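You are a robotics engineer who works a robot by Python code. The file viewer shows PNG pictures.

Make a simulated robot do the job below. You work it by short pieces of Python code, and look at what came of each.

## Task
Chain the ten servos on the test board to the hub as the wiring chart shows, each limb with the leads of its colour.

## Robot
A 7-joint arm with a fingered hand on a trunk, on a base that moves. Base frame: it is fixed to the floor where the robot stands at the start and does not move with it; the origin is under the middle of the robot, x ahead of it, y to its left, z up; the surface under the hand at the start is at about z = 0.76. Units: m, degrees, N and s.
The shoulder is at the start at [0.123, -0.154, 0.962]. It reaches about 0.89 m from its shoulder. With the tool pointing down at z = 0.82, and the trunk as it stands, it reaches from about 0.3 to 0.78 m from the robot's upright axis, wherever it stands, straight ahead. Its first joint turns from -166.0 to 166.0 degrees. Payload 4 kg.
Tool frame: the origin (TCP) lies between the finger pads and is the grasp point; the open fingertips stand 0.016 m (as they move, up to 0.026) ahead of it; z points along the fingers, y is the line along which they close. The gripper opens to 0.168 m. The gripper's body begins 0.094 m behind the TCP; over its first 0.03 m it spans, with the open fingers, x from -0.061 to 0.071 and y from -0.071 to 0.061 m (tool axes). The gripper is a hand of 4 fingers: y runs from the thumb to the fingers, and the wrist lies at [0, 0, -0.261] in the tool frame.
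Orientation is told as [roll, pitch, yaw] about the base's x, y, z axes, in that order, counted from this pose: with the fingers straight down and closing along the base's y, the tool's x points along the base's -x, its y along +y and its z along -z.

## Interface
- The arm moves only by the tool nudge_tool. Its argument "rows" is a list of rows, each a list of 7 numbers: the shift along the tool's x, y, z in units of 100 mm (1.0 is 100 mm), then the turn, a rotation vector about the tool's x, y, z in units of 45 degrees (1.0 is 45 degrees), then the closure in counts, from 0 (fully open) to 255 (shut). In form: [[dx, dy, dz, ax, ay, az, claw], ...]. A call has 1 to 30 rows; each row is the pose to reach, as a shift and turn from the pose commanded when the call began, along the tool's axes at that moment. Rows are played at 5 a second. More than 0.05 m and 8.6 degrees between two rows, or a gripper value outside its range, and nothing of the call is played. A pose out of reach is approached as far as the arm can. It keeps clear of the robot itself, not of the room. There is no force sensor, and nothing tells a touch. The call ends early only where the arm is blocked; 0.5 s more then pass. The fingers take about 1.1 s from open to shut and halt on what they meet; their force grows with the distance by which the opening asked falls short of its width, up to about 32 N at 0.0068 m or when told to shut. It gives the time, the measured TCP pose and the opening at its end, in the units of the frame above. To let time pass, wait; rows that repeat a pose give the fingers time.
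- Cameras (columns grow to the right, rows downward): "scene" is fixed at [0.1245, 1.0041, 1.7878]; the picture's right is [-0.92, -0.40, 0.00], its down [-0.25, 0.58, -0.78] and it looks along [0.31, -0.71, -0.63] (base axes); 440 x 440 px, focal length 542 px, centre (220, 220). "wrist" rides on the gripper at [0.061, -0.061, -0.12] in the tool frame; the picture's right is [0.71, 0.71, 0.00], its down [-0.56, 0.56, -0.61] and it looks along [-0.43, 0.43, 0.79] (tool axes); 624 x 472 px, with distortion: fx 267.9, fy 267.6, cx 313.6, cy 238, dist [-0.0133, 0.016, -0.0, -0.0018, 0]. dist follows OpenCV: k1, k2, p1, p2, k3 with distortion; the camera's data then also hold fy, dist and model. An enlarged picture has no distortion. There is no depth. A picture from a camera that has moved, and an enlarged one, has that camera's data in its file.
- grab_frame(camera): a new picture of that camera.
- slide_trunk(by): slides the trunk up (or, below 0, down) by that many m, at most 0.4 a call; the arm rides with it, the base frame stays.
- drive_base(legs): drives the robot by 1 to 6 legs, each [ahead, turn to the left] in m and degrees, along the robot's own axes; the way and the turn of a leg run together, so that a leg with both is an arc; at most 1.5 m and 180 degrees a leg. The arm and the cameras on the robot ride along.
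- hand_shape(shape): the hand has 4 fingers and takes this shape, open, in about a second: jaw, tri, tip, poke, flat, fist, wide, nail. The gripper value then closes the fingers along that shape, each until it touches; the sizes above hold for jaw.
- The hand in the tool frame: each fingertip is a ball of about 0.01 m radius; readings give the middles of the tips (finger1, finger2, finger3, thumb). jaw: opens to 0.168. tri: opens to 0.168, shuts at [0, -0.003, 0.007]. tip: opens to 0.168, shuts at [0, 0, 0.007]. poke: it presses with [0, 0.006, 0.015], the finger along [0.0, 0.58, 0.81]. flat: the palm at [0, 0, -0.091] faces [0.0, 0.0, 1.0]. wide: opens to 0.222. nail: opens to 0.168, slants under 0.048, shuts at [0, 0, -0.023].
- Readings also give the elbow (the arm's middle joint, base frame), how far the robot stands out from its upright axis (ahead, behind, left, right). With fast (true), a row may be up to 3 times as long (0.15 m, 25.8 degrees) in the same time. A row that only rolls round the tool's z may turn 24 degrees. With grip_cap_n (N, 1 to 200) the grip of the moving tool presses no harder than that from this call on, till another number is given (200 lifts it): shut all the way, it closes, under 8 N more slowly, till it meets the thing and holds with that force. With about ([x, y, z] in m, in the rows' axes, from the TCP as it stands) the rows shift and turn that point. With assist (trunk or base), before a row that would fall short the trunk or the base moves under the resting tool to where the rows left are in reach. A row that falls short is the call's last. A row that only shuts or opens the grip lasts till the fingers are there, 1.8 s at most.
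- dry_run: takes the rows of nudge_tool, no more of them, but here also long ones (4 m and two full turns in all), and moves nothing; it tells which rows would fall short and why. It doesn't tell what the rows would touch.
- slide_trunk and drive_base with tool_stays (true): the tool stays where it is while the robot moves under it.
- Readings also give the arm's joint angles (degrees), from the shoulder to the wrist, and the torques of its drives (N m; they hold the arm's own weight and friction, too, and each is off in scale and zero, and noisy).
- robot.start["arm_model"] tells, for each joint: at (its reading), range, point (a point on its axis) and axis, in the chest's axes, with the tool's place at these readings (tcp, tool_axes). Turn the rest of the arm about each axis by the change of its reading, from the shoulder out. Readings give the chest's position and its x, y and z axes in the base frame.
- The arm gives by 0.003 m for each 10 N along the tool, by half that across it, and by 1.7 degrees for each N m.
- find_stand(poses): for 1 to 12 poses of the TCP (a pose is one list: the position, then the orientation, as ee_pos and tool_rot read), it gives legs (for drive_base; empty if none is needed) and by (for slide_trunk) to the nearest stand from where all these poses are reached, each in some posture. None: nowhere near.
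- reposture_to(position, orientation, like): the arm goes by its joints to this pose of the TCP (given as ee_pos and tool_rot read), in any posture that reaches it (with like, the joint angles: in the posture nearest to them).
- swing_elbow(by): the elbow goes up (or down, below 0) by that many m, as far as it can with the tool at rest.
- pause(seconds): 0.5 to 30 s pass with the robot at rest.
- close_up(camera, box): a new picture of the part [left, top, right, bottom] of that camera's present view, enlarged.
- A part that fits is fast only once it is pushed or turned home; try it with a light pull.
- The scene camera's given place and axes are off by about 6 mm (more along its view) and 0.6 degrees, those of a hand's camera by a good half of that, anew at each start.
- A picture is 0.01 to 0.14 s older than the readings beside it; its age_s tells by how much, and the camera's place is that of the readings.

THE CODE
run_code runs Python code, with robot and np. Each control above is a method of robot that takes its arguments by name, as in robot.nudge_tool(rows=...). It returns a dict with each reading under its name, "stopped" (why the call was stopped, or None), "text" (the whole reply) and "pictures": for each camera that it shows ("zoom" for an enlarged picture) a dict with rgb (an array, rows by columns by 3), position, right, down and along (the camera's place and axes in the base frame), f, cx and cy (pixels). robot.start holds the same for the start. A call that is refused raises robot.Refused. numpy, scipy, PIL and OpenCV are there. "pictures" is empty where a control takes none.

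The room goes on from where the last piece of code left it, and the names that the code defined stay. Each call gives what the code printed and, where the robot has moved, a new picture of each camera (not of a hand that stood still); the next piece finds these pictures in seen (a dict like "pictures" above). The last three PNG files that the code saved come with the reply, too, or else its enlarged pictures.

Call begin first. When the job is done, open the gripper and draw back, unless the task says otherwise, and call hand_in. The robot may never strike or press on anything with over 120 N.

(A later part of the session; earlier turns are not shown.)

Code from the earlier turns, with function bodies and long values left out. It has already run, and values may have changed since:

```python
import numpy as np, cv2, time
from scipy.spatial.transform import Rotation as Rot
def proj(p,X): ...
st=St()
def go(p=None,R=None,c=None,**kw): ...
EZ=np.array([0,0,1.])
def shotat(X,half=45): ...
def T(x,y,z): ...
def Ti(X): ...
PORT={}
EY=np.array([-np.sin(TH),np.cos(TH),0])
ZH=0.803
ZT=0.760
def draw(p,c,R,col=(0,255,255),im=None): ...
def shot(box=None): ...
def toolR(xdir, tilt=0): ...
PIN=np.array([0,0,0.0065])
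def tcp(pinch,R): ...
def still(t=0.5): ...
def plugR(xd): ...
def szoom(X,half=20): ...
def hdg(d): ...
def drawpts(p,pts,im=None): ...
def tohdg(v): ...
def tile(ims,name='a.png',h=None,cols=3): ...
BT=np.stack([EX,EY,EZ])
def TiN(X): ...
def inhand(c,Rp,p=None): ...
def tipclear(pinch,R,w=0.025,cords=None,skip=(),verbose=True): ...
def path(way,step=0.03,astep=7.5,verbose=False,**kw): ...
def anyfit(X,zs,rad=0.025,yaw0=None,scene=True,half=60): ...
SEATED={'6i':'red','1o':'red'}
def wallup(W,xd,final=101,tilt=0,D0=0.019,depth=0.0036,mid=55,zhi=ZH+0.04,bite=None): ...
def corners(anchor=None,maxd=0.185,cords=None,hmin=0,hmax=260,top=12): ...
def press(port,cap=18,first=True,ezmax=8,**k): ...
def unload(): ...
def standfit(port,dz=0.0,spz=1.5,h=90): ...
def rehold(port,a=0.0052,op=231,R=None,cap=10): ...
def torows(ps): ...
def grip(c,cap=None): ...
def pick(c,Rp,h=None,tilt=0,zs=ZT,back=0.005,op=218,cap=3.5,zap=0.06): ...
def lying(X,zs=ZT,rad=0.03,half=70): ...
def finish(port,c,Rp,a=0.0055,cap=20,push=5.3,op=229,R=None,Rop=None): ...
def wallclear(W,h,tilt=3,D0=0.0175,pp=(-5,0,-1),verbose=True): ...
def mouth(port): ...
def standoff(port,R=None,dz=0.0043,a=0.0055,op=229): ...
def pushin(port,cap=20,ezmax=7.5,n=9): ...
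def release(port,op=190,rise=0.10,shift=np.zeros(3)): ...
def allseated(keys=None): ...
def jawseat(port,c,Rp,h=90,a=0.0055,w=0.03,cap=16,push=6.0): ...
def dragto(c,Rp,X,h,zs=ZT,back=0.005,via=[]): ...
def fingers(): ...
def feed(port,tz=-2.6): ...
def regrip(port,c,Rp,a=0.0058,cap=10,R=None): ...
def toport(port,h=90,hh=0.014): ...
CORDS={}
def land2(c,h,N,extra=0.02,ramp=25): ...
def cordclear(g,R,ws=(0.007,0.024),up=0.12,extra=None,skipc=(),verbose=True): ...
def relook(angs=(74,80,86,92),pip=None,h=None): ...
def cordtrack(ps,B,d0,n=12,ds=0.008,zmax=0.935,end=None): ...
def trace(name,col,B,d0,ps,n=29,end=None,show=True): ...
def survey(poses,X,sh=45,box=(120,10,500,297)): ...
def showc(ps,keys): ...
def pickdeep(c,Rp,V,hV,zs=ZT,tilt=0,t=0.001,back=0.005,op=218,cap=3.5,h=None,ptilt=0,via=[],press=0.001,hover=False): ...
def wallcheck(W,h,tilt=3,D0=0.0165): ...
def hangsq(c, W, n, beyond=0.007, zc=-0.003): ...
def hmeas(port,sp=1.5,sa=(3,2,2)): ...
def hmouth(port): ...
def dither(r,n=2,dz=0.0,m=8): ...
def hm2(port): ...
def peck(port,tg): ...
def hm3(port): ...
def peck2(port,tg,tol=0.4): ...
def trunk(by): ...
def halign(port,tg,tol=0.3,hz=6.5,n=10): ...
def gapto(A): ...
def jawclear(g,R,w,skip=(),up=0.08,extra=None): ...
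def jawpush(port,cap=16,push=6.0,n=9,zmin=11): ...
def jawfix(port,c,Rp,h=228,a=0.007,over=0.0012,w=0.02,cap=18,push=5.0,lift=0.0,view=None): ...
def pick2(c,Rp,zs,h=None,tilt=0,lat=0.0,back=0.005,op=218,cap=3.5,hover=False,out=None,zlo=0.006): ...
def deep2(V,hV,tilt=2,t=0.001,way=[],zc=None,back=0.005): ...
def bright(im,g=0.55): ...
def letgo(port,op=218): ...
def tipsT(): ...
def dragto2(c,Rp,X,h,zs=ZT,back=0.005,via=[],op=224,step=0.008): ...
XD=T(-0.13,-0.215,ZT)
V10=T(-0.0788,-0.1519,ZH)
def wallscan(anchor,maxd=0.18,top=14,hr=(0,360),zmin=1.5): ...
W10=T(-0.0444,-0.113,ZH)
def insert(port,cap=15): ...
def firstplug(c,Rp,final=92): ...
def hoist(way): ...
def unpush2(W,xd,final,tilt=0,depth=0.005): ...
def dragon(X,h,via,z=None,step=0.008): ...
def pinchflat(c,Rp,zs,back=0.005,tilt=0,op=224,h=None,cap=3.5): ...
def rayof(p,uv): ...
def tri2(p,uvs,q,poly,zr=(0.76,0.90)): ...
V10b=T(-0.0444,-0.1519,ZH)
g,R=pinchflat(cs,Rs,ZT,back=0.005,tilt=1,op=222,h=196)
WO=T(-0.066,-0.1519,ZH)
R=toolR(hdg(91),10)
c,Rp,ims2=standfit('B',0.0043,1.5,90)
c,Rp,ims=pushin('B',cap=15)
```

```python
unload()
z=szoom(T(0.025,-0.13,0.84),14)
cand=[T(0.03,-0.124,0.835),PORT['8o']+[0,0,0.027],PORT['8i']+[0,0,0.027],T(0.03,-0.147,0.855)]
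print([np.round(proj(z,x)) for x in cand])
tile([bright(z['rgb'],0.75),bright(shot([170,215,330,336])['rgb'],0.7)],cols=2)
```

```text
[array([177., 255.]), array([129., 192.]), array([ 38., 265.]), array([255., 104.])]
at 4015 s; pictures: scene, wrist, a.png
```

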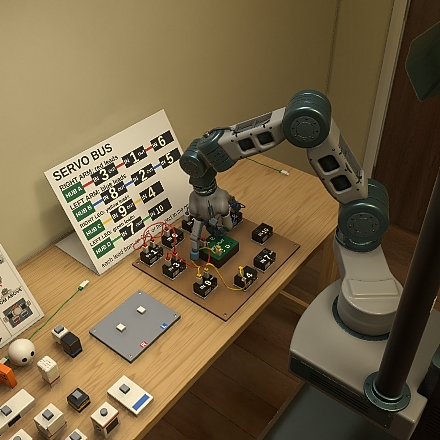

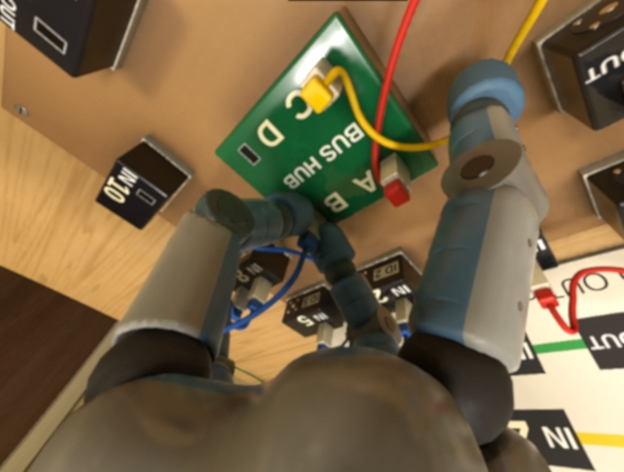

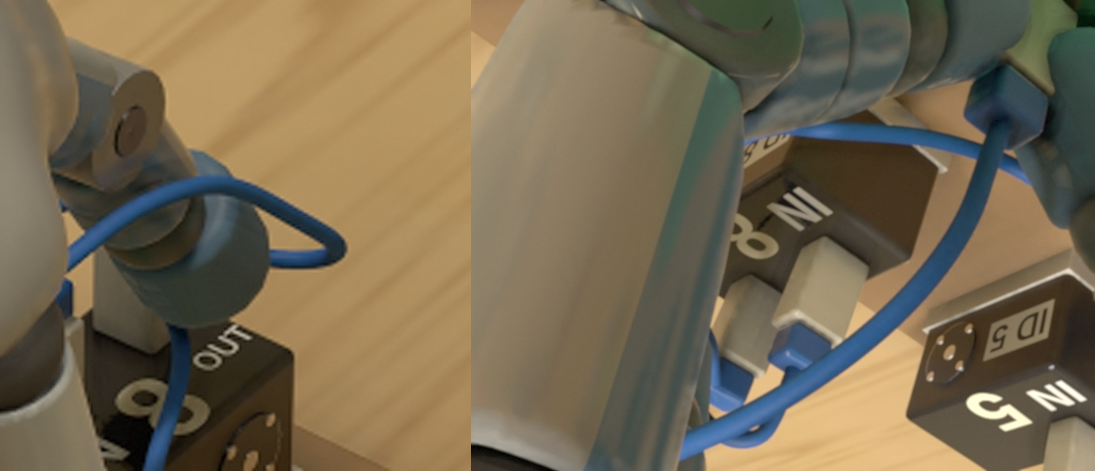

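```python
zs=[]
for cap in (5,4,3):
    grip(255,cap=cap); still(0.5); zs.append(bright(szoom(T(0.025,-0.13,0.84),16)['rgb'],0.75)); print(tipsT())
tile(zs,cols=3)
```

```text
[[21, 67, 796], [36, -28, 814], [29, -124, 834], [14, -29, 815]]
[[21, 76, 799], [36, -28, 814], [29, -130, 840], [13, -29, 816]]
[[21, 81, 800], [36, -28, 814], [30, -135, 844], [13, -29, 816]]
at 4018 s; pictures: scene, wrist, a.png
```

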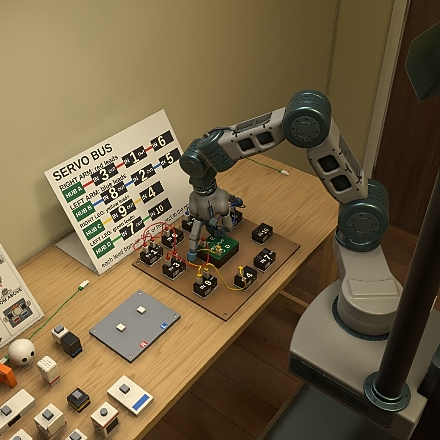

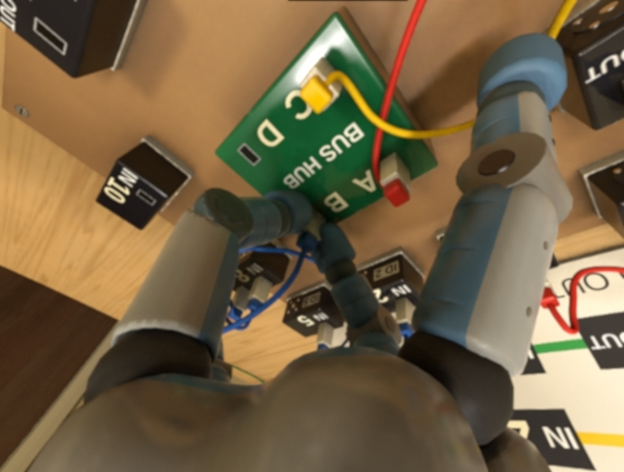

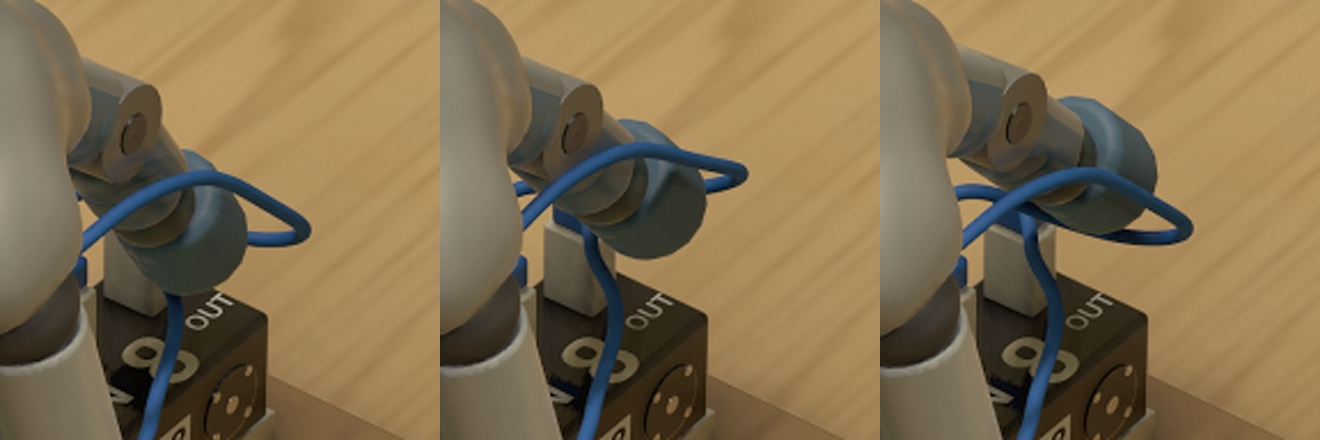

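```python
grip(255,cap=2.5); still(0.5); g=st.cp+st.cR@PIN; R=toolR(hdg(93),9)
path([(st.cp+[0,0,0.001],None,238),(st.cp+[0,0,0.003],None,230),(tcp(g+[0,0,0.007],R),R,224),(None,None,224)]); still(); SEATED['B']='blue'
c,Rp,ims=standfit('B',0.0,1.0,90); print(tipsT())
tile([bright(i,0.7) for i in ims]+[shot()['rgb'],szoom(T(0.02,-0.11,0.85),25)['rgb']],cols=2)
```

```text
stand tip [-0.3 -0.2 -7.1] rot [-2.1  0.9 -1. ] fit 1.18 -0.06
[[19, 96, 820], [45, -28, 821], [31, -148, 860], [6, -30, 821]]
at 4021 s; pictures: scene, wrist, a.png
```

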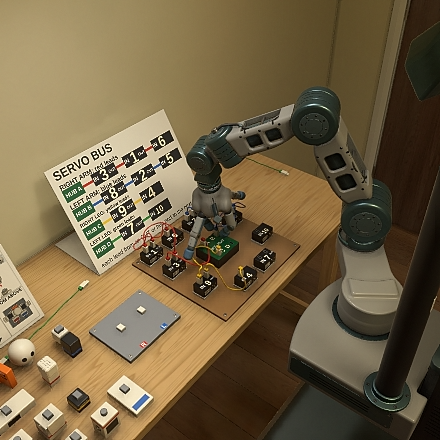

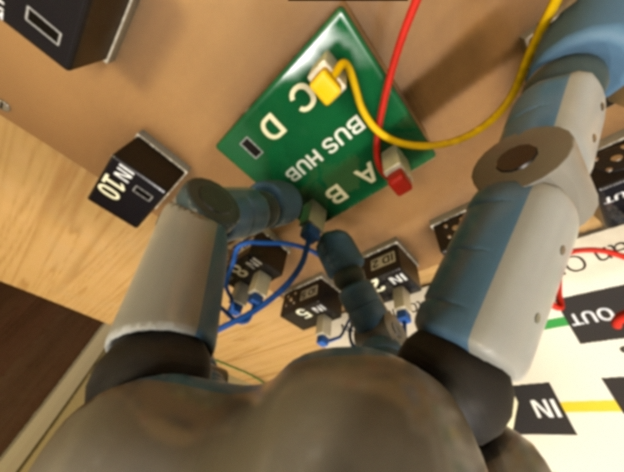

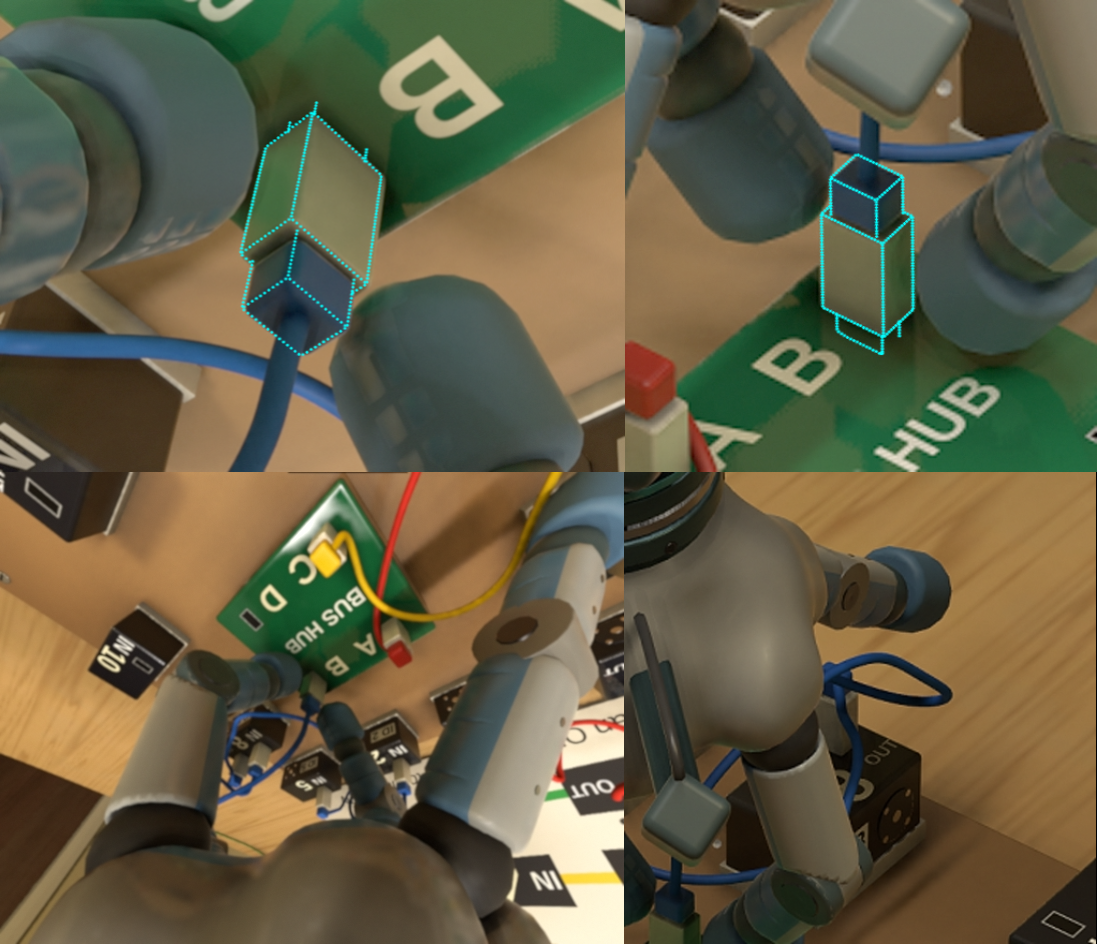

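```python
path([(st.cp+[0,0,0.03],None,222,0.006)]); still(); z1=szoom(T(0.02,0.0,0.83),45)['rgb']
path([(st.cp+[0,0,0.09],None,218,0.015),(T(0.05,-0.38,0.97),toolR(hdg(170)),218,0.025)]); still()
ims=allseated()
tile([z1,szoom(T(0.02,0.0,0.81),60)['rgb']],cols=2)
```

```text
6i seat dz -0.3 tilt [-0.3 -0.5  0.4] fit 1.52 0.8
1o seat dz -0.1 tilt [-0.8 -1.2  1.5] fit 1.44 0.76
2o seat dz 0.5 tilt [-0.8 -0.2  0.3] fit 1.18 0.69
5i seat dz -0.1 tilt [ 0.5 -1.7  1.5] fit 1.46 0.78
2i seat dz 0.2 tilt [-0.3 -0.1  3.6] fit 1.49 0.77
1i seat dz -0.2 tilt [-0.5  0.1 -1.4] fit 1.29 0.86
3o seat dz -0.6 tilt [-1.6 -1.4  1.2] fit 1.24 0.55
3i seat dz -0.6 tilt [-0.8 -1.1  1.2] fit 1.47 0.81
A seat dz 1.3 tilt [-0.  -7.   5.4] fit 1.08 0.63
8o seat dz -0.1 tilt [-0.3 -0.7  0.4] fit 0.96 0.54
9i seat dz -0.0 tilt [-2.4 -0.3  0.5] fit 1.29 0.8
C seat dz -0.6 tilt [-1.3 -1.3  0.7] fit 1.32 0.49
9o seat dz -0.1 tilt [-0.9 -0.2 -0. ] fit 1.2 0.78
4i seat dz -0.3 tilt [-0.2 -0.9  0.4] fit 1.25 0.49
8i seat dz -0.2 tilt [-1.  -2.   1.4] fit 1.48 0.76
B seat dz -0.1 tilt [-0.5 -2.   1.9] fit 1.19 0.69
at 4028 s; pictures: scene, wrist, a.png
```

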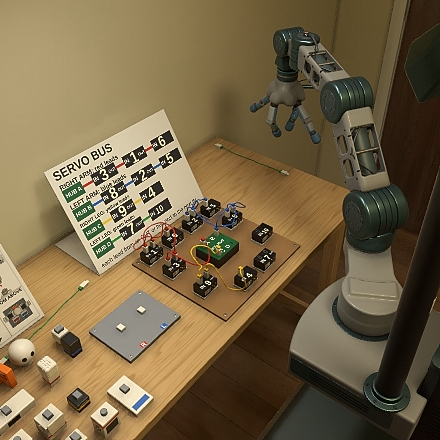

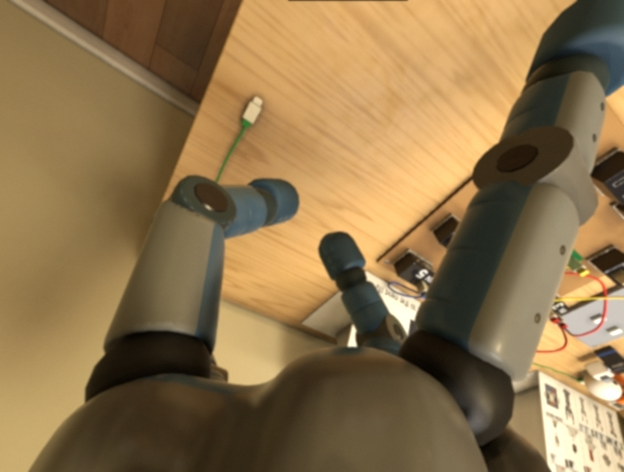

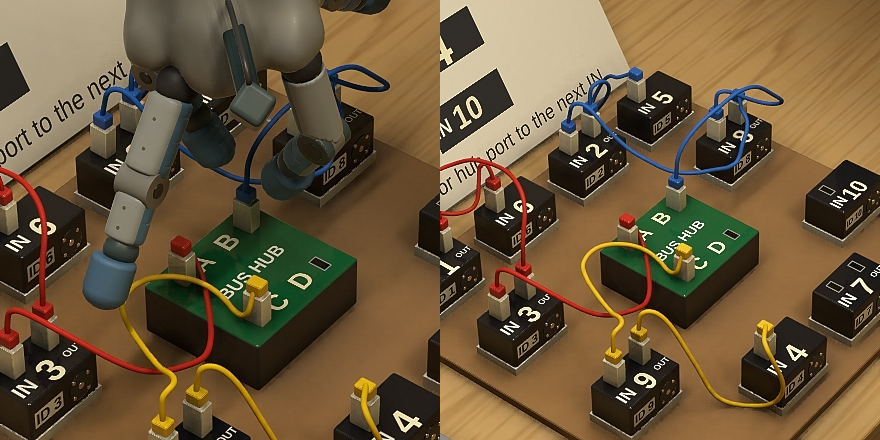

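```python
keys=list(SEATED); iA=keys.index('A')
z=szoom(PORT['A']+[0,0,0.012],10); st.col='red'
tile([ims[iA],bright(z['rgb'],0.8),bright(draw(z,PORT['A']+[0,0,0.010],plugR(-EY)),0.8)],cols=3)
```

```text
at 4028 s; pictures: a.png
```

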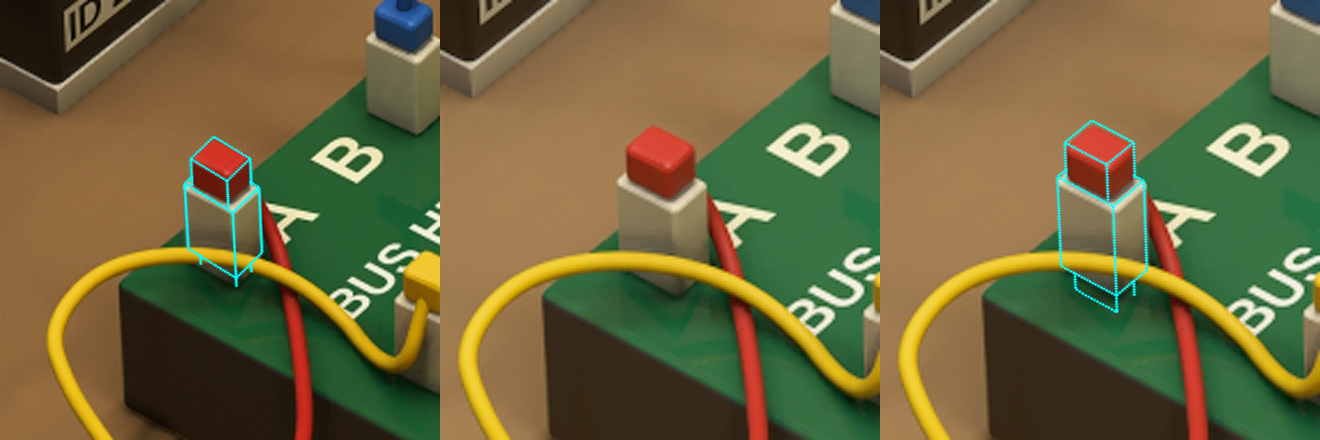

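```python
st.col='green'
go(T(0.065,-0.44,0.87),toolR(hdg(175)),218,step=0.02); still()
c,Rp,ims=lying(T(0.070,-0.445,0.764),ZT,rad=0.02)
print(np.round(Ti(c),4),tohdg(Rp[:,0]),st.r['joint angles'])
g,R=pinchflat(c,Rp,ZT,back=0.005,tilt=0,op=222)
tile(ims+[shotat(c,40)['rgb']],cols=2)
```

```text
plug at [ 0.0709 -0.4433  0.764 ] heading in table frame -179.9 fit 0.78 1.7 0.82
[ 0.0709 -0.4433  0.764 ] -179.92839151199504 [65.9, -31.7, 52.6, 45.0, -0.1, 82.4, -118.7]
pinch err [-1.7  0.7  0.1] w 0.0233 [[15.2, 4.4], [-16.4, 4.9]]
  w 0.0228
  w 0.0228
  w 0.0087
at 4043 s; pictures: scene, wrist, a.png
```

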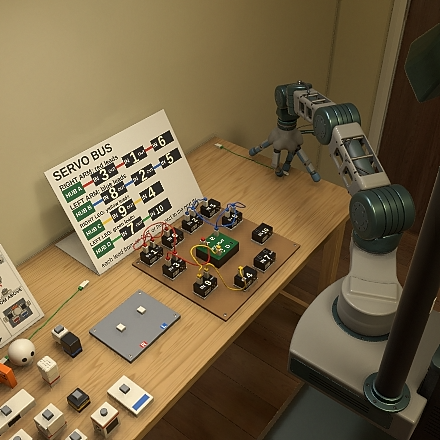

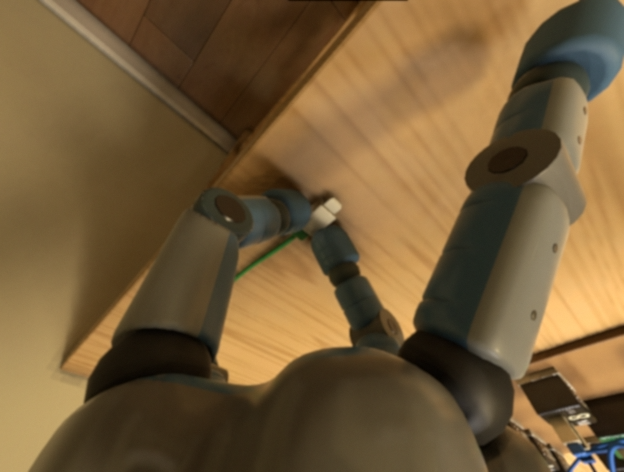

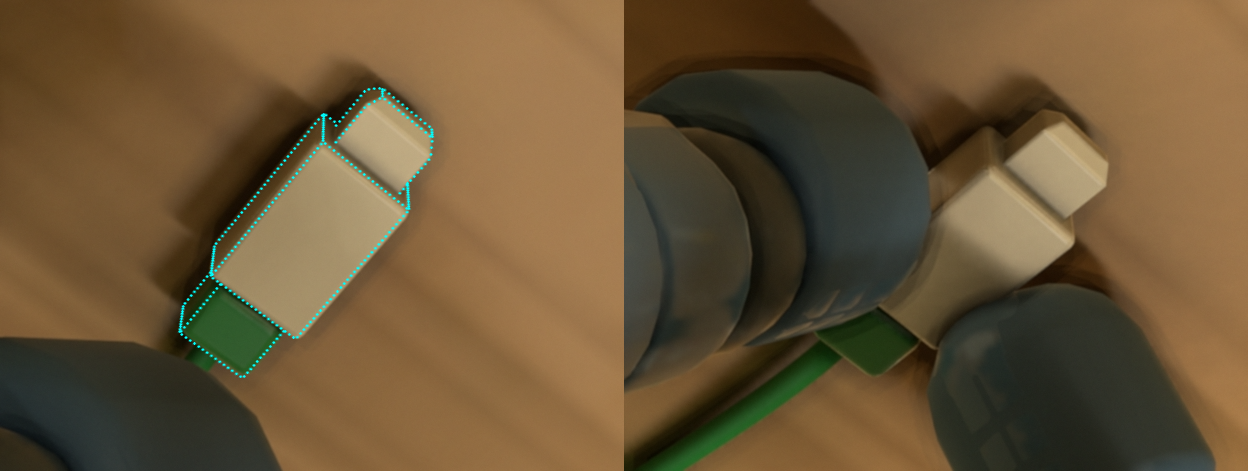

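```python
dragon(XD,165,[(T(0.0,-0.405,0.77),178),(T(-0.07,-0.30,0.77),168)],z=st.cp[2]+0.003)
c,Rp,ims=lying(XD,ZT)
tile(ims+[szoom(T(0.0,-0.3,0.76),60)['rgb']],cols=2)
```

```text
after drag w 0.0071
plug at [-0.1309 -0.2116  0.764 ] heading in table frame 162.9 fit 0.75 1.83 0.84
at 4057 s; pictures: scene, wrist, a.png
```

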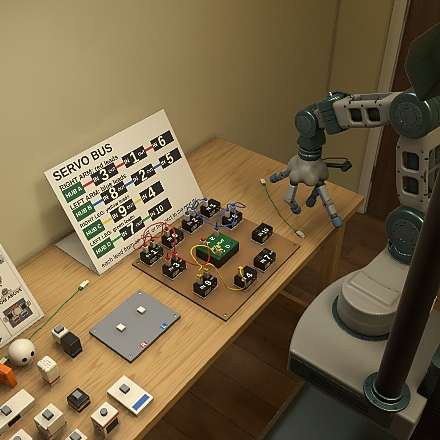

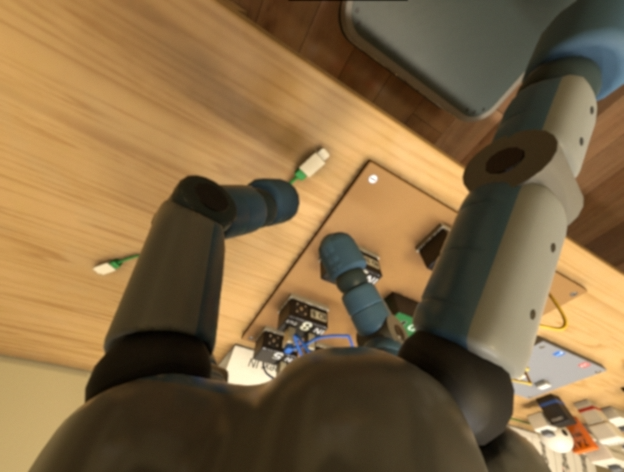

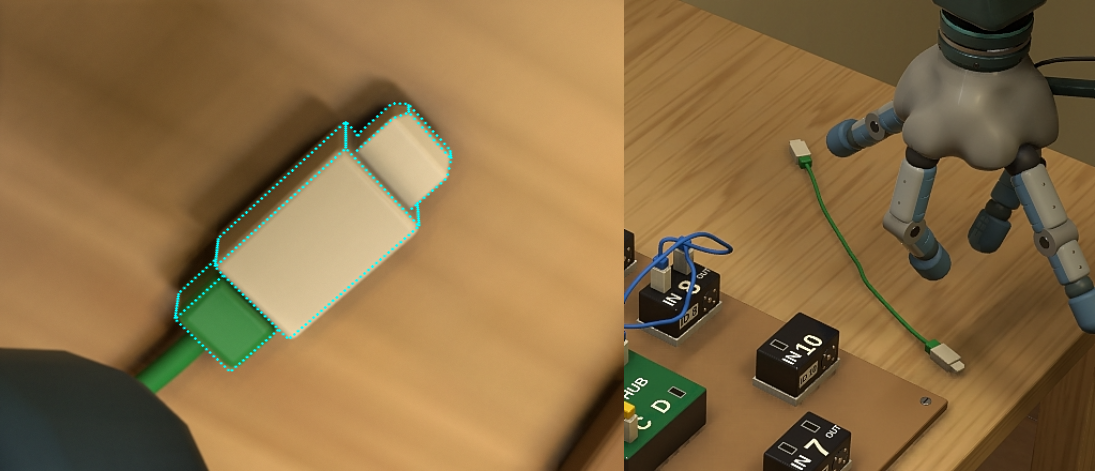

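```python
cG,RG=c,Rp
ps=survey([(T(0.06,-0.135,0.96),100),(T(0.07,-0.08,0.96),175)],T(0.03,-0.09,0.83),26,box=(190,0,490,227))
tile([p['rgb'] for p in ps],cols=3)
```

```text
at 4063 s; pictures: scene, wrist, a.png
```

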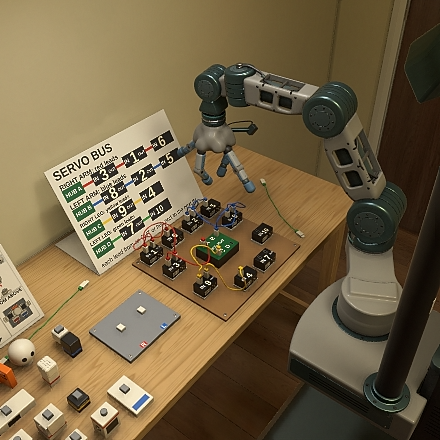

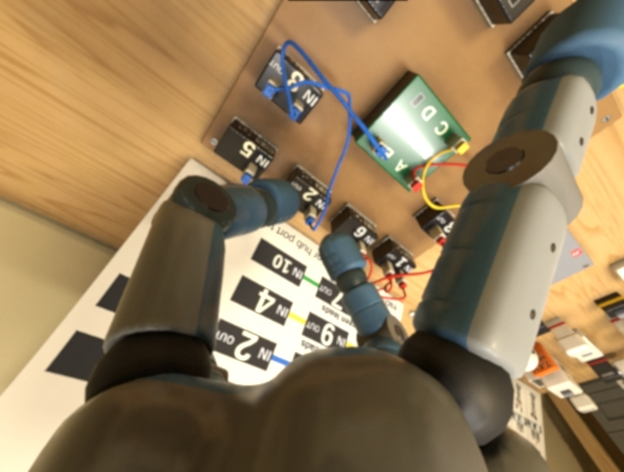

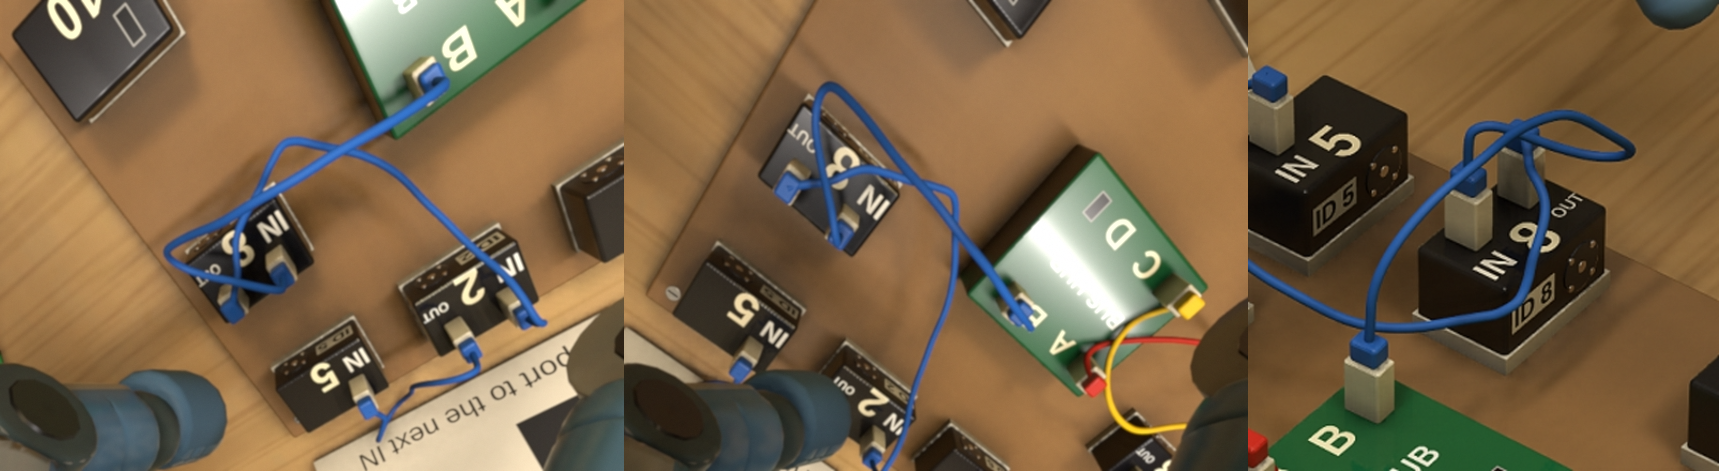

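```python
k=ps[2]['rgb'].shape[0]/471
poly=np.array([(121,340),(126,295),(145,250),(180,205),(230,165),(280,125),(315,114),(350,127),(386,150),(370,158),(330,150),(290,138),(250,126),(225,135),(220,170)])*k
up=tri2(ps[0],[(435,92),(400,115),(350,145),(300,175),(250,205),(205,228)],ps[2],poly[:8],zr=(0.825,0.90))
lo=tri2(ps[0],[(169,255),(195,272),(235,285),(272,291)],ps[2],poly[7:],zr=(0.815,0.86))
CORDS['B1']=np.r_[[PORT['B']+[0,0,0.027]],up,lo,[PORT['8i']+[0,0,0.027]]]; print(np.round(TiN(CORDS['B1'])*1000).tolist())
CORDS['Y2']=np.array([PORT['9o']+[0,0,0.027],T(-0.056,0.103,0.842),T(-0.07,0.092,0.825),T(-0.09,0.09,0.795),T(-0.115,0.088,0.776),T(-0.14,0.078,0.782),T(-0.14,0.068,0.803),T(-0.125,0.063,0.812),T(-0.119,0.058,0.826)])
print('V10b'); cordclear(V10b+[0,0,0.002],toolR(hdg(135),-2),ws=(0.007,0.007))
print('V10'); cordclear(V10+[0,0,0.002],toolR(hdg(225),2),ws=(0.007,0.007))
wallcheck(WO,90,2); wallcheck(W10,190,2); wallcheck(T(-0.0582,-0.0983,ZH),282,2); wallcheck(T(-0.0582,-0.0983,ZH),276,5)
gD=PORT['D']+[0,0,0.012]
for t in (-8,-11,-14,-17): print(t); R=toolR(hdg(90),t); cordclear(gD,R); tipclear(gD,R,0.006)
tile(showc(ps,['B1','B2']),cols=3)
```

```text
[[26.0, -28.0, 830.0], [22.0, -35.0, 860.0], [20.0, -48.0, 871.0], [17.0, -65.0, 874.0], [15.0, -83.0, 878.0], [13.0, -101.0, 875.0], [12.0, -120.0, 862.0], [15.0, -144.0, 834.0], [27.0, -140.0, 831.0], [39.0, -128.0, 840.0], [49.0, -116.0, 844.0], [52.0, -112.0, 830.0]]
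V10b
  cords f1,f2,f3,th,palm {'B2': [112, 20, 76, 80, 93], 'B1': [81, -2, 64, 59, 51]}
V10
  cords f1,f2,f3,th,palm {'B2': [162, 103, 4, 88, 117], 'B1': [133, 90, -2, 60, 77]}
 wall [-0.066  -0.1519] 90 2 [ 6.5  5.8 23.9  5.8] cords 16
 wall [-0.0444 -0.113 ] 190 2 [6.5 3.7 3.1 3.7] cords 1
 wall [-0.0582 -0.0983] 282 2 [ 8.1  3.5 11.   3.7] cords -1
 wall [-0.0582 -0.0983] 276 5 [ 4.9  1.6 20.6  4.8] cords -4
-8
  cords f1,f2,f3,th,palm {'R1': [-1, 43, 136, 65, 109], 'Y1': [4, 47, 132, 50, 102], 'B1': [71, -12, 25, 50, 41], 'Y2': [22, 121, 177, 86, 138]}
 clear f1,f2,f3,th [[23.9, -2.2, 12.5, 1.8], [26.6, -2.2, 9.2, 1.8], [24.2, -2.2, 8.2, 1.8]]
-11
  cords f1,f2,f3,th,palm {'R1': [4, 43, 138, 65, 112], 'Y1': [9, 47, 134, 50, 105], 'B1': [68, -11, 25, 50, 38], 'Y2': [24, 121, 179, 88, 142]}
 clear f1,f2,f3,th [[28.8, -2.2, 9.4, 1.8], [29.5, -2.2, 8.2, 1.8], [24.4, -2.2, 7.1, 1.8]]
-14
  cords f1,f2,f3,th,palm {'R1': [9, 43, 139, 65, 114], 'B2': [120, 25, 38, 62, 91], 'Y1': [14, 47, 136, 50, 107], 'B1': [66, -10, 25, 50, 35]}
 clear f1,f2,f3,th [[34.2, -2.3, 8.2, 1.8], [33.2, -2.3, 7.1, 1.8], [25.0, -2.3, 6.9, 1.8]]
-17
  cords f1,f2,f3,th,palm {'R1': [14, 44, 141, 65, 117], 'B2': [118, 24, 37, 62, 88], 'Y1': [18, 47, 138, 50, 110], 'B1': [64, -10, 24, 50, 32]}
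 clear f1,f2,f3,th [[40.0, -2.3, 7.0, 1.8], [37.4, -2.3, 6.9, 1.8], [25.3, -2.3, 6.9, 1.8]]
at 4063 s; pictures: a.png
```

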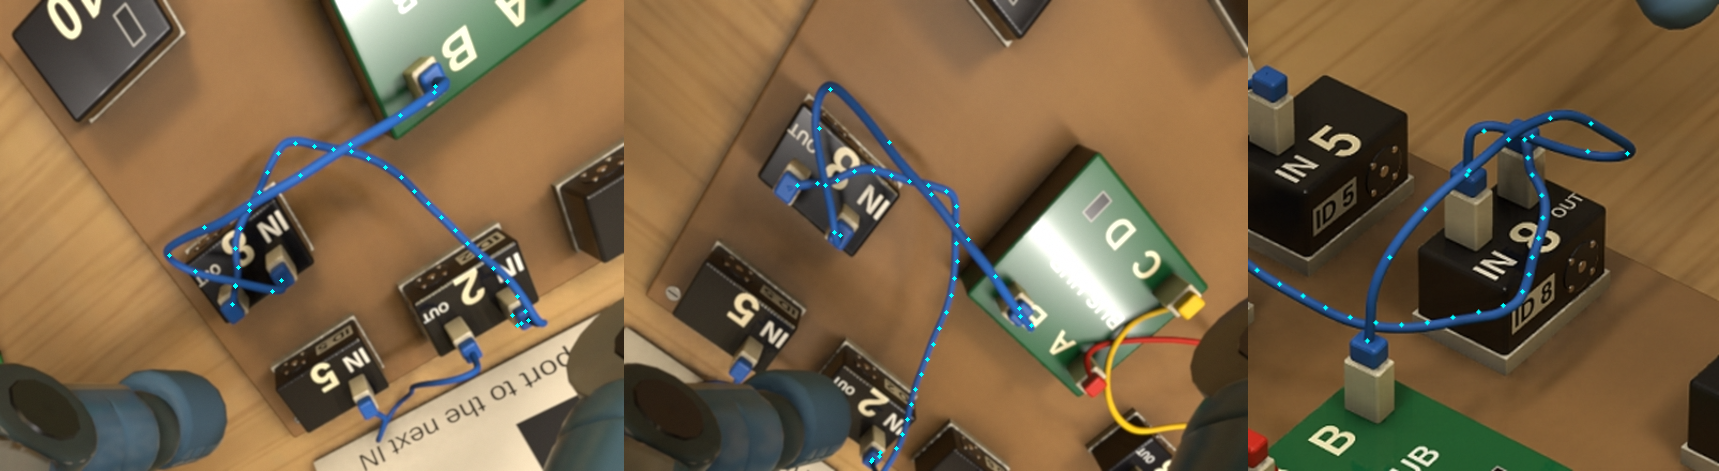

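```python
go(T(-0.12,-0.21,0.95),toolR(hdg(163)),218,step=0.025)
go(T(-0.128,-0.212,0.86),toolR(hdg(163)),218,step=0.02); still()
c,Rp,ims=lying(cG,ZT)
g,R=pinchflat(c,Rp,ZT,back=0.007,tilt=0,op=222)
assert 0.005<st.w<0.0115
R2=toolR(hdg(136),-2)
way=[(st.cp+[0,0,0.004],None,255,0.003),(T(-0.115,-0.195,0.815),toolR(hdg(158),-1),255,0.008),(T(-0.09,-0.175,0.833),toolR(hdg(148),-2),255,0.008)]
ims=deep2(V10b,136,tilt=-2,way=way,back=0.007)
tile(ims+[szoom(T(-0.0,-0.19,0.81),50)['rgb']],cols=2)
```

```text
plug at [-0.1313 -0.2121  0.764 ] heading in table frame 162.9 fit 0.75 1.77 0.85
pinch err [-0.2  1.5 -0.6] w 0.0114 [[13.4, 6.1], [-13.6, 5.6]]
 deepen err [-0.2  1.3 -0.9] 0.0113 0.0099
fit 1.75 0.82 {'pip': array([-7.3,  0.6, -2.2]), 'ang': -9.0, 'skew': array([ 1. , -0.4]), 'down': -11.0} w 0.0097
at 4085 s; pictures: scene, wrist, a.png
```

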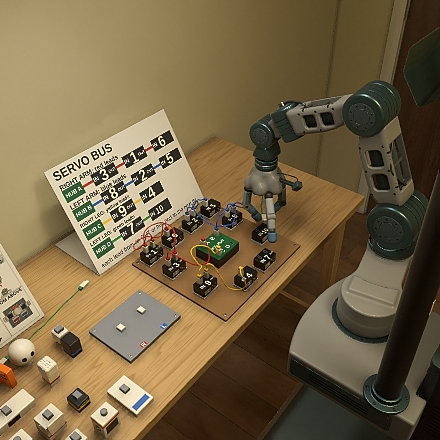

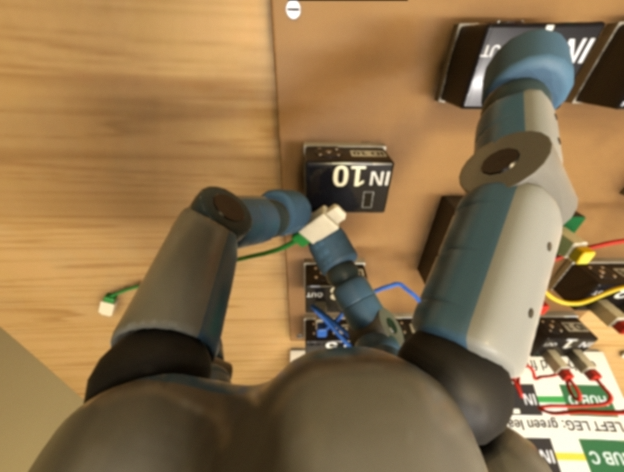

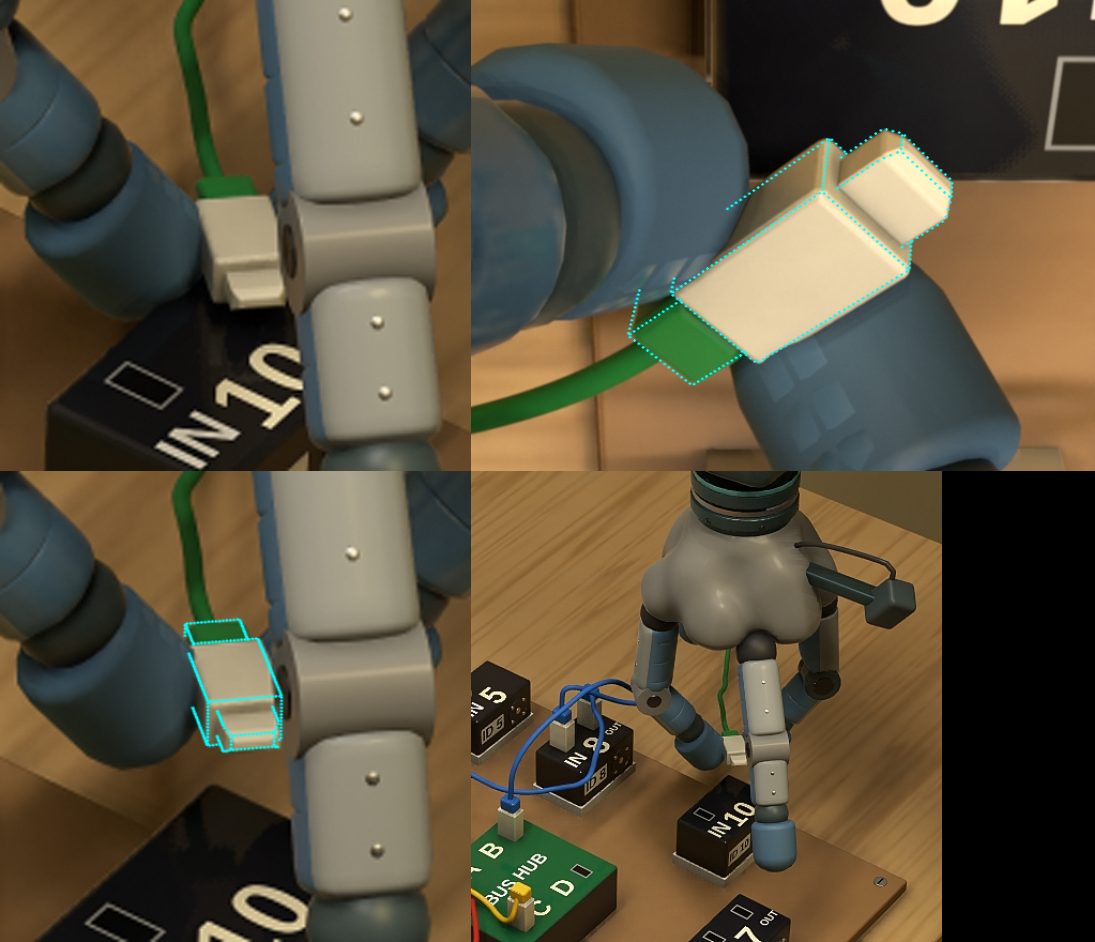

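```python
go(st.cp+[0,0,0.012],step=0.006); go(np.r_[(WO-0.030*hdg(90))[:2],0.845],toolR(hdg(90),3),step=0.008,astep=4); still()
wallup(WO,hdg(90),108,3,0.0165,zhi=0.834); go(st.cp+[0,0,0.02],step=0.008); still()
ims=relook(angs=(92,98,104,110),pip=(-3,0,0))
tile([bright(i,0.7) for i in ims]+[szoom(T(-0.02,-0.22,0.82),50)['rgb']],cols=3)
```

```text
wall err [-0.8  1.8 -1.1] 0.0083
fit 1.06 {'pip': array([-1.9,  0.1,  0.4]), 'ang': 79.7, 'skew': array([-0.6,  2.8]), 'down': 82.6} w 0.0083
at 4101 s; pictures: scene, wrist, a.png
```

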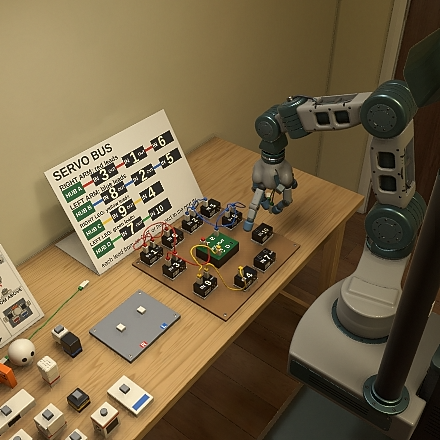

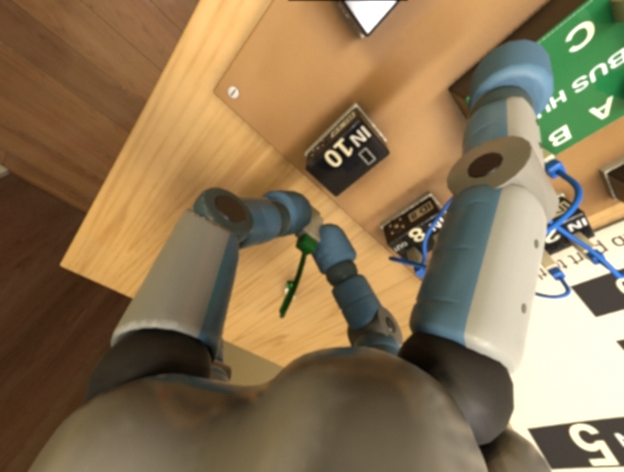

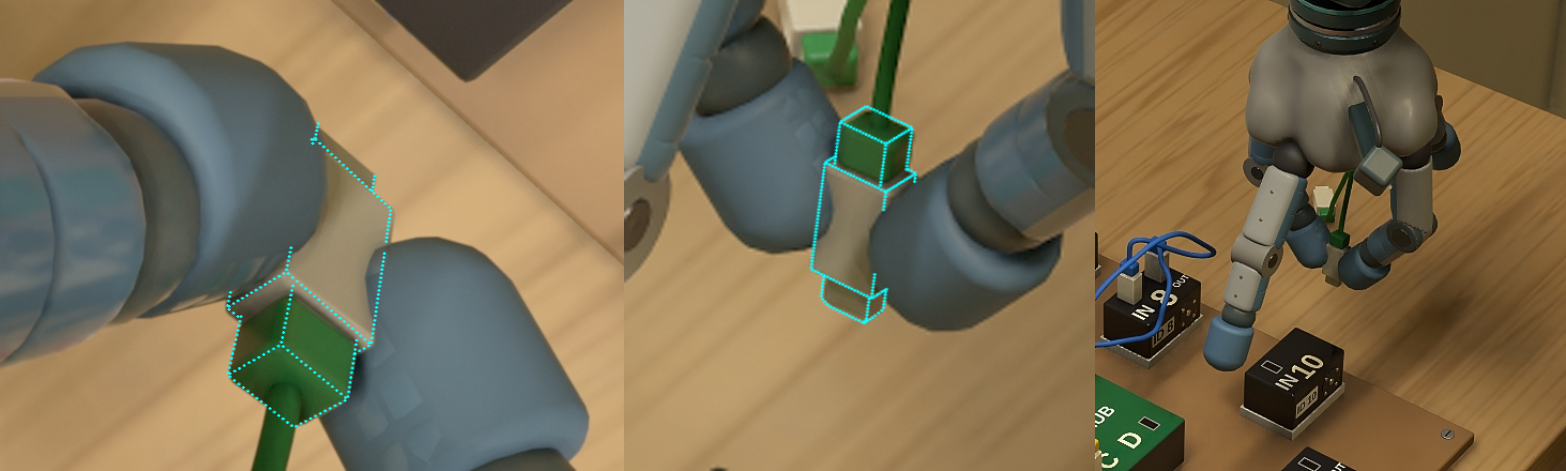

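```python
wallup(WO,hdg(90),108,0,0.0165,depth=0.0042,zhi=0.834); go(st.cp+[0,0,0.02],step=0.008); still()
ims=relook(angs=(86,92,98,104,110),pip=(-1.5,0,0))
tile([bright(i,0.7) for i in ims]+[szoom(T(-0.02,-0.22,0.82),50)['rgb']],cols=3)
```

```text
wall err [-0.5 -7.8 -3.8] 0.0065
fit 1.04 {'pip': array([-1.9,  0.1,  1. ]), 'ang': 87.1, 'skew': array([-0.5,  3.4]), 'down': 86.9} w 0.0053
at 4132 s; pictures: scene, wrist, a.png
```

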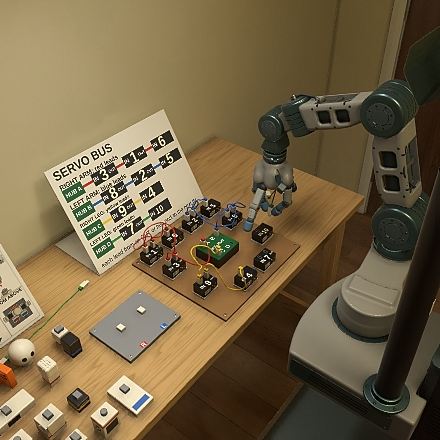

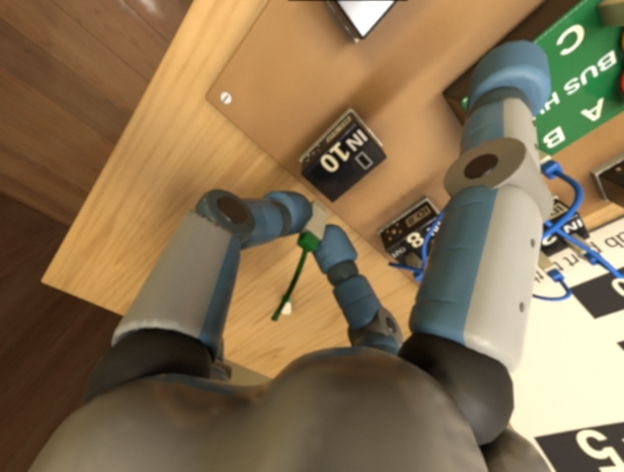

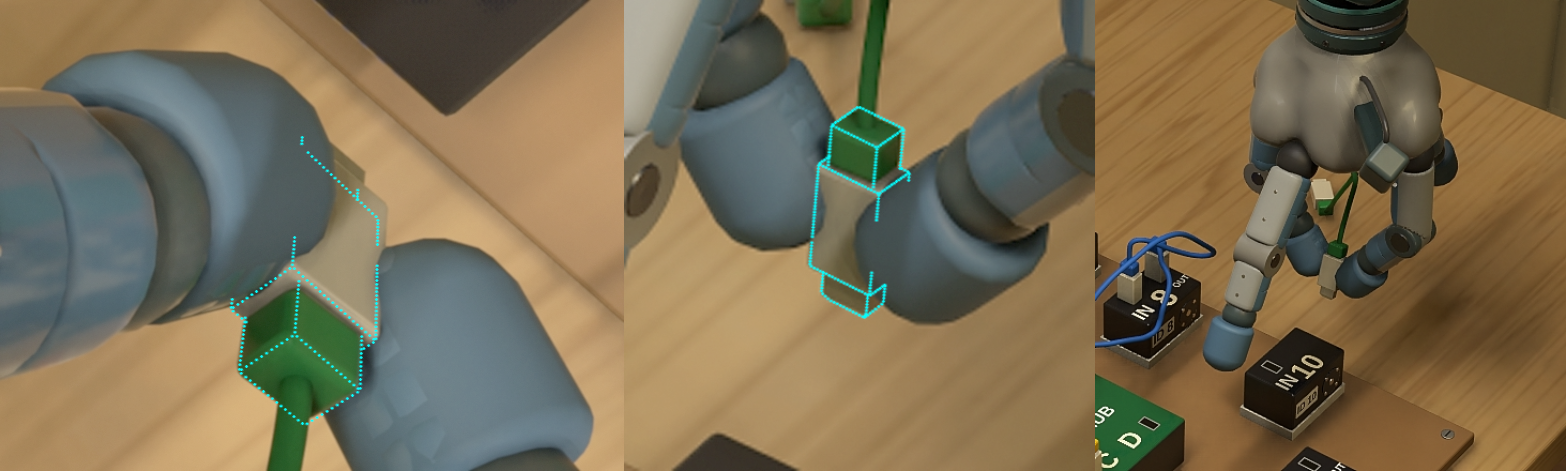

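```python
def fwdpush(W,xd,final,tilt=0,depth=0.0032):
    R=toolR(xd,tilt); pp=st.d['pip']/1000; th0=st.d['ang']+tilt; v=np.array((0.0155,0.0023))-[pp[0],pp[2]]
    def P(th,back=0):
        t=np.radians(th); return tcp(W-(v[0]*np.cos(t)+v[1]*np.sin(t)+back)*xd+(v[0]*np.sin(t)-v[1]*np.cos(t)-depth)*EZ,R)
    path([(np.r_[P(th0,0.005)[:2],st.cp[2]],R,255,0.008),(P(th0,0.005),R,255,0.006),(None,None,255),(P(th0,0.001),R,255,0.002)]); still()
    print(' start',np.round(Ti(st.p+st.R@PIN)*1000,1))
    for t in np.linspace(th0,final+tilt,5)[1:]:
        go(P(t),step=0.002); e=BT@(st.p-st.cp)*1000
        if e[:2]@(BT@xd)[:2]<-2.5: print('blocked',e); break
    still(); print(' err',np.round(BT@(st.p-st.cp)*1000,1),'pinch',np.round(Ti(st.p+st.R@PIN)*1000,1))
    path([(st.cp-0.007*xd,None,255,0.003),(st.cp-0.008*xd+[0,0,0.03],None,255,0.008)]); still()
z=szoom(PORT['10i'],16)
tile([drawpts(z,np.array([T(x,y,ZH) for x in (-0.0788,-0.0444) for y in (-0.1519,-0.0983)]+[PORT['10i']]))])
fwdpush(WO,hdg(90),110)
ims=relook(angs=(92,98,104,110),pip=(-1.5,0,0))
tile([bright(i,0.7) for i in ims],name='b.png',cols=3)
```

```text
 start [ -67.1 -153.5  816.7]
 err [-1.4  1.9 -1.5] pinch [ -67.4 -145.2  815.1]
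fit 0.39 {'pip': array([-1.9,  0.2, -0.8]), 'ang': 99.7, 'skew': array([1.7, 1.9]), 'down': 80.2} w 0.0001
at 4144 s; pictures: scene, wrist, a.png, b.png
```

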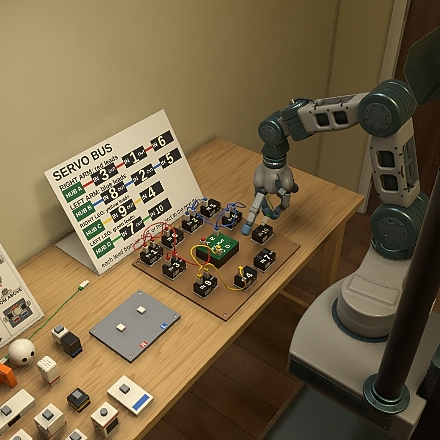

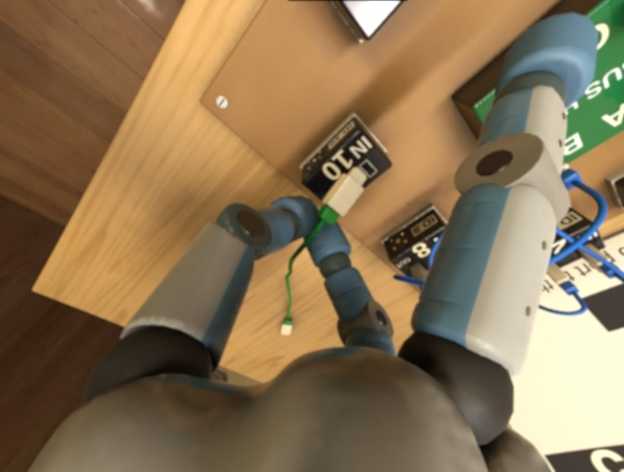

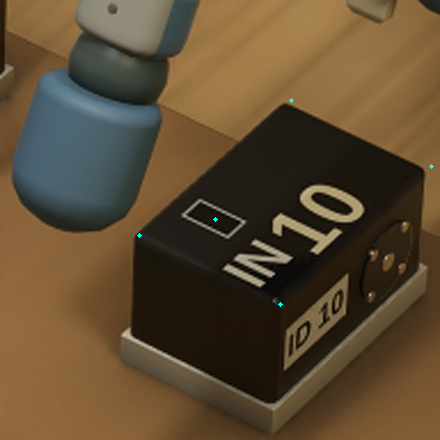

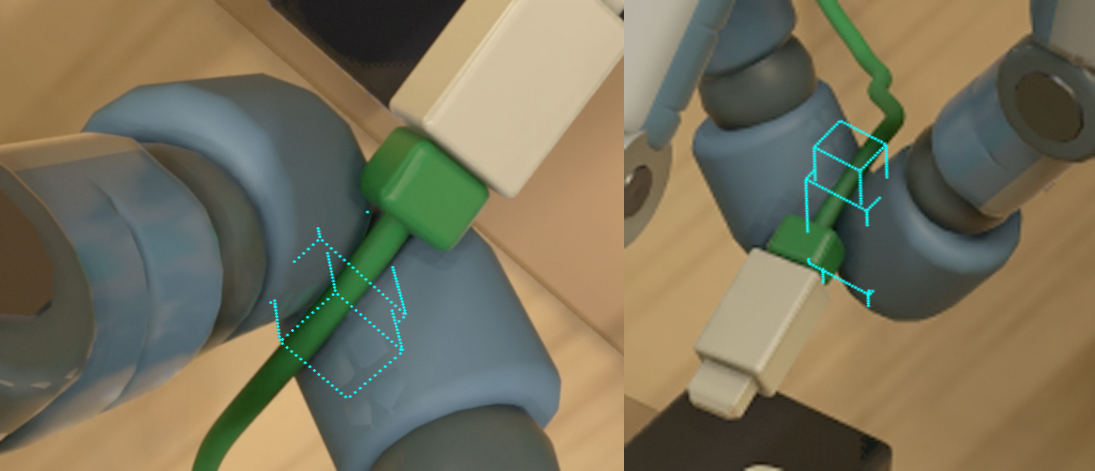

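```python
path([(T(-0.085,-0.20,0.84),toolR(hdg(120)),255,0.008),(T(-0.105,-0.225,0.81),toolR(hdg(160)),255,0.008),(T(-0.112,-0.222,0.7805),toolR(hdg(163)),255,0.006)],astep=5); still()
z1=shotat(st.p-[0,0,0.008]+0.015*hdg(163),50)['rgb']; print(tipsT())
path([(None,None,240),(None,None,228),(None,None,218),(None,None,218),(st.cp+[0,0,0.02],None,218,0.006),(st.cp+[0,0,0.085],None,218,0.02)]); still()
c,Rp,ims=anyfit(T(-0.135,-0.215,0.764),ZT,rad=0.03)
tile([z1]+ims+[szoom(T(-0.02,-0.27,0.77),55)['rgb']],cols=2)
```

```text
[[-215, -189, 780], [-111, -212, 772], [-11, -252, 779], [-115, -226, 772]]
 plug [-0.1394 -0.2054  0.7639] hdg 150.3 slope 0.7 width elev 2.1 normal elev 87.8
  fit 1.69 2.56 side False
at 4155 s; pictures: scene, wrist, a.png
```

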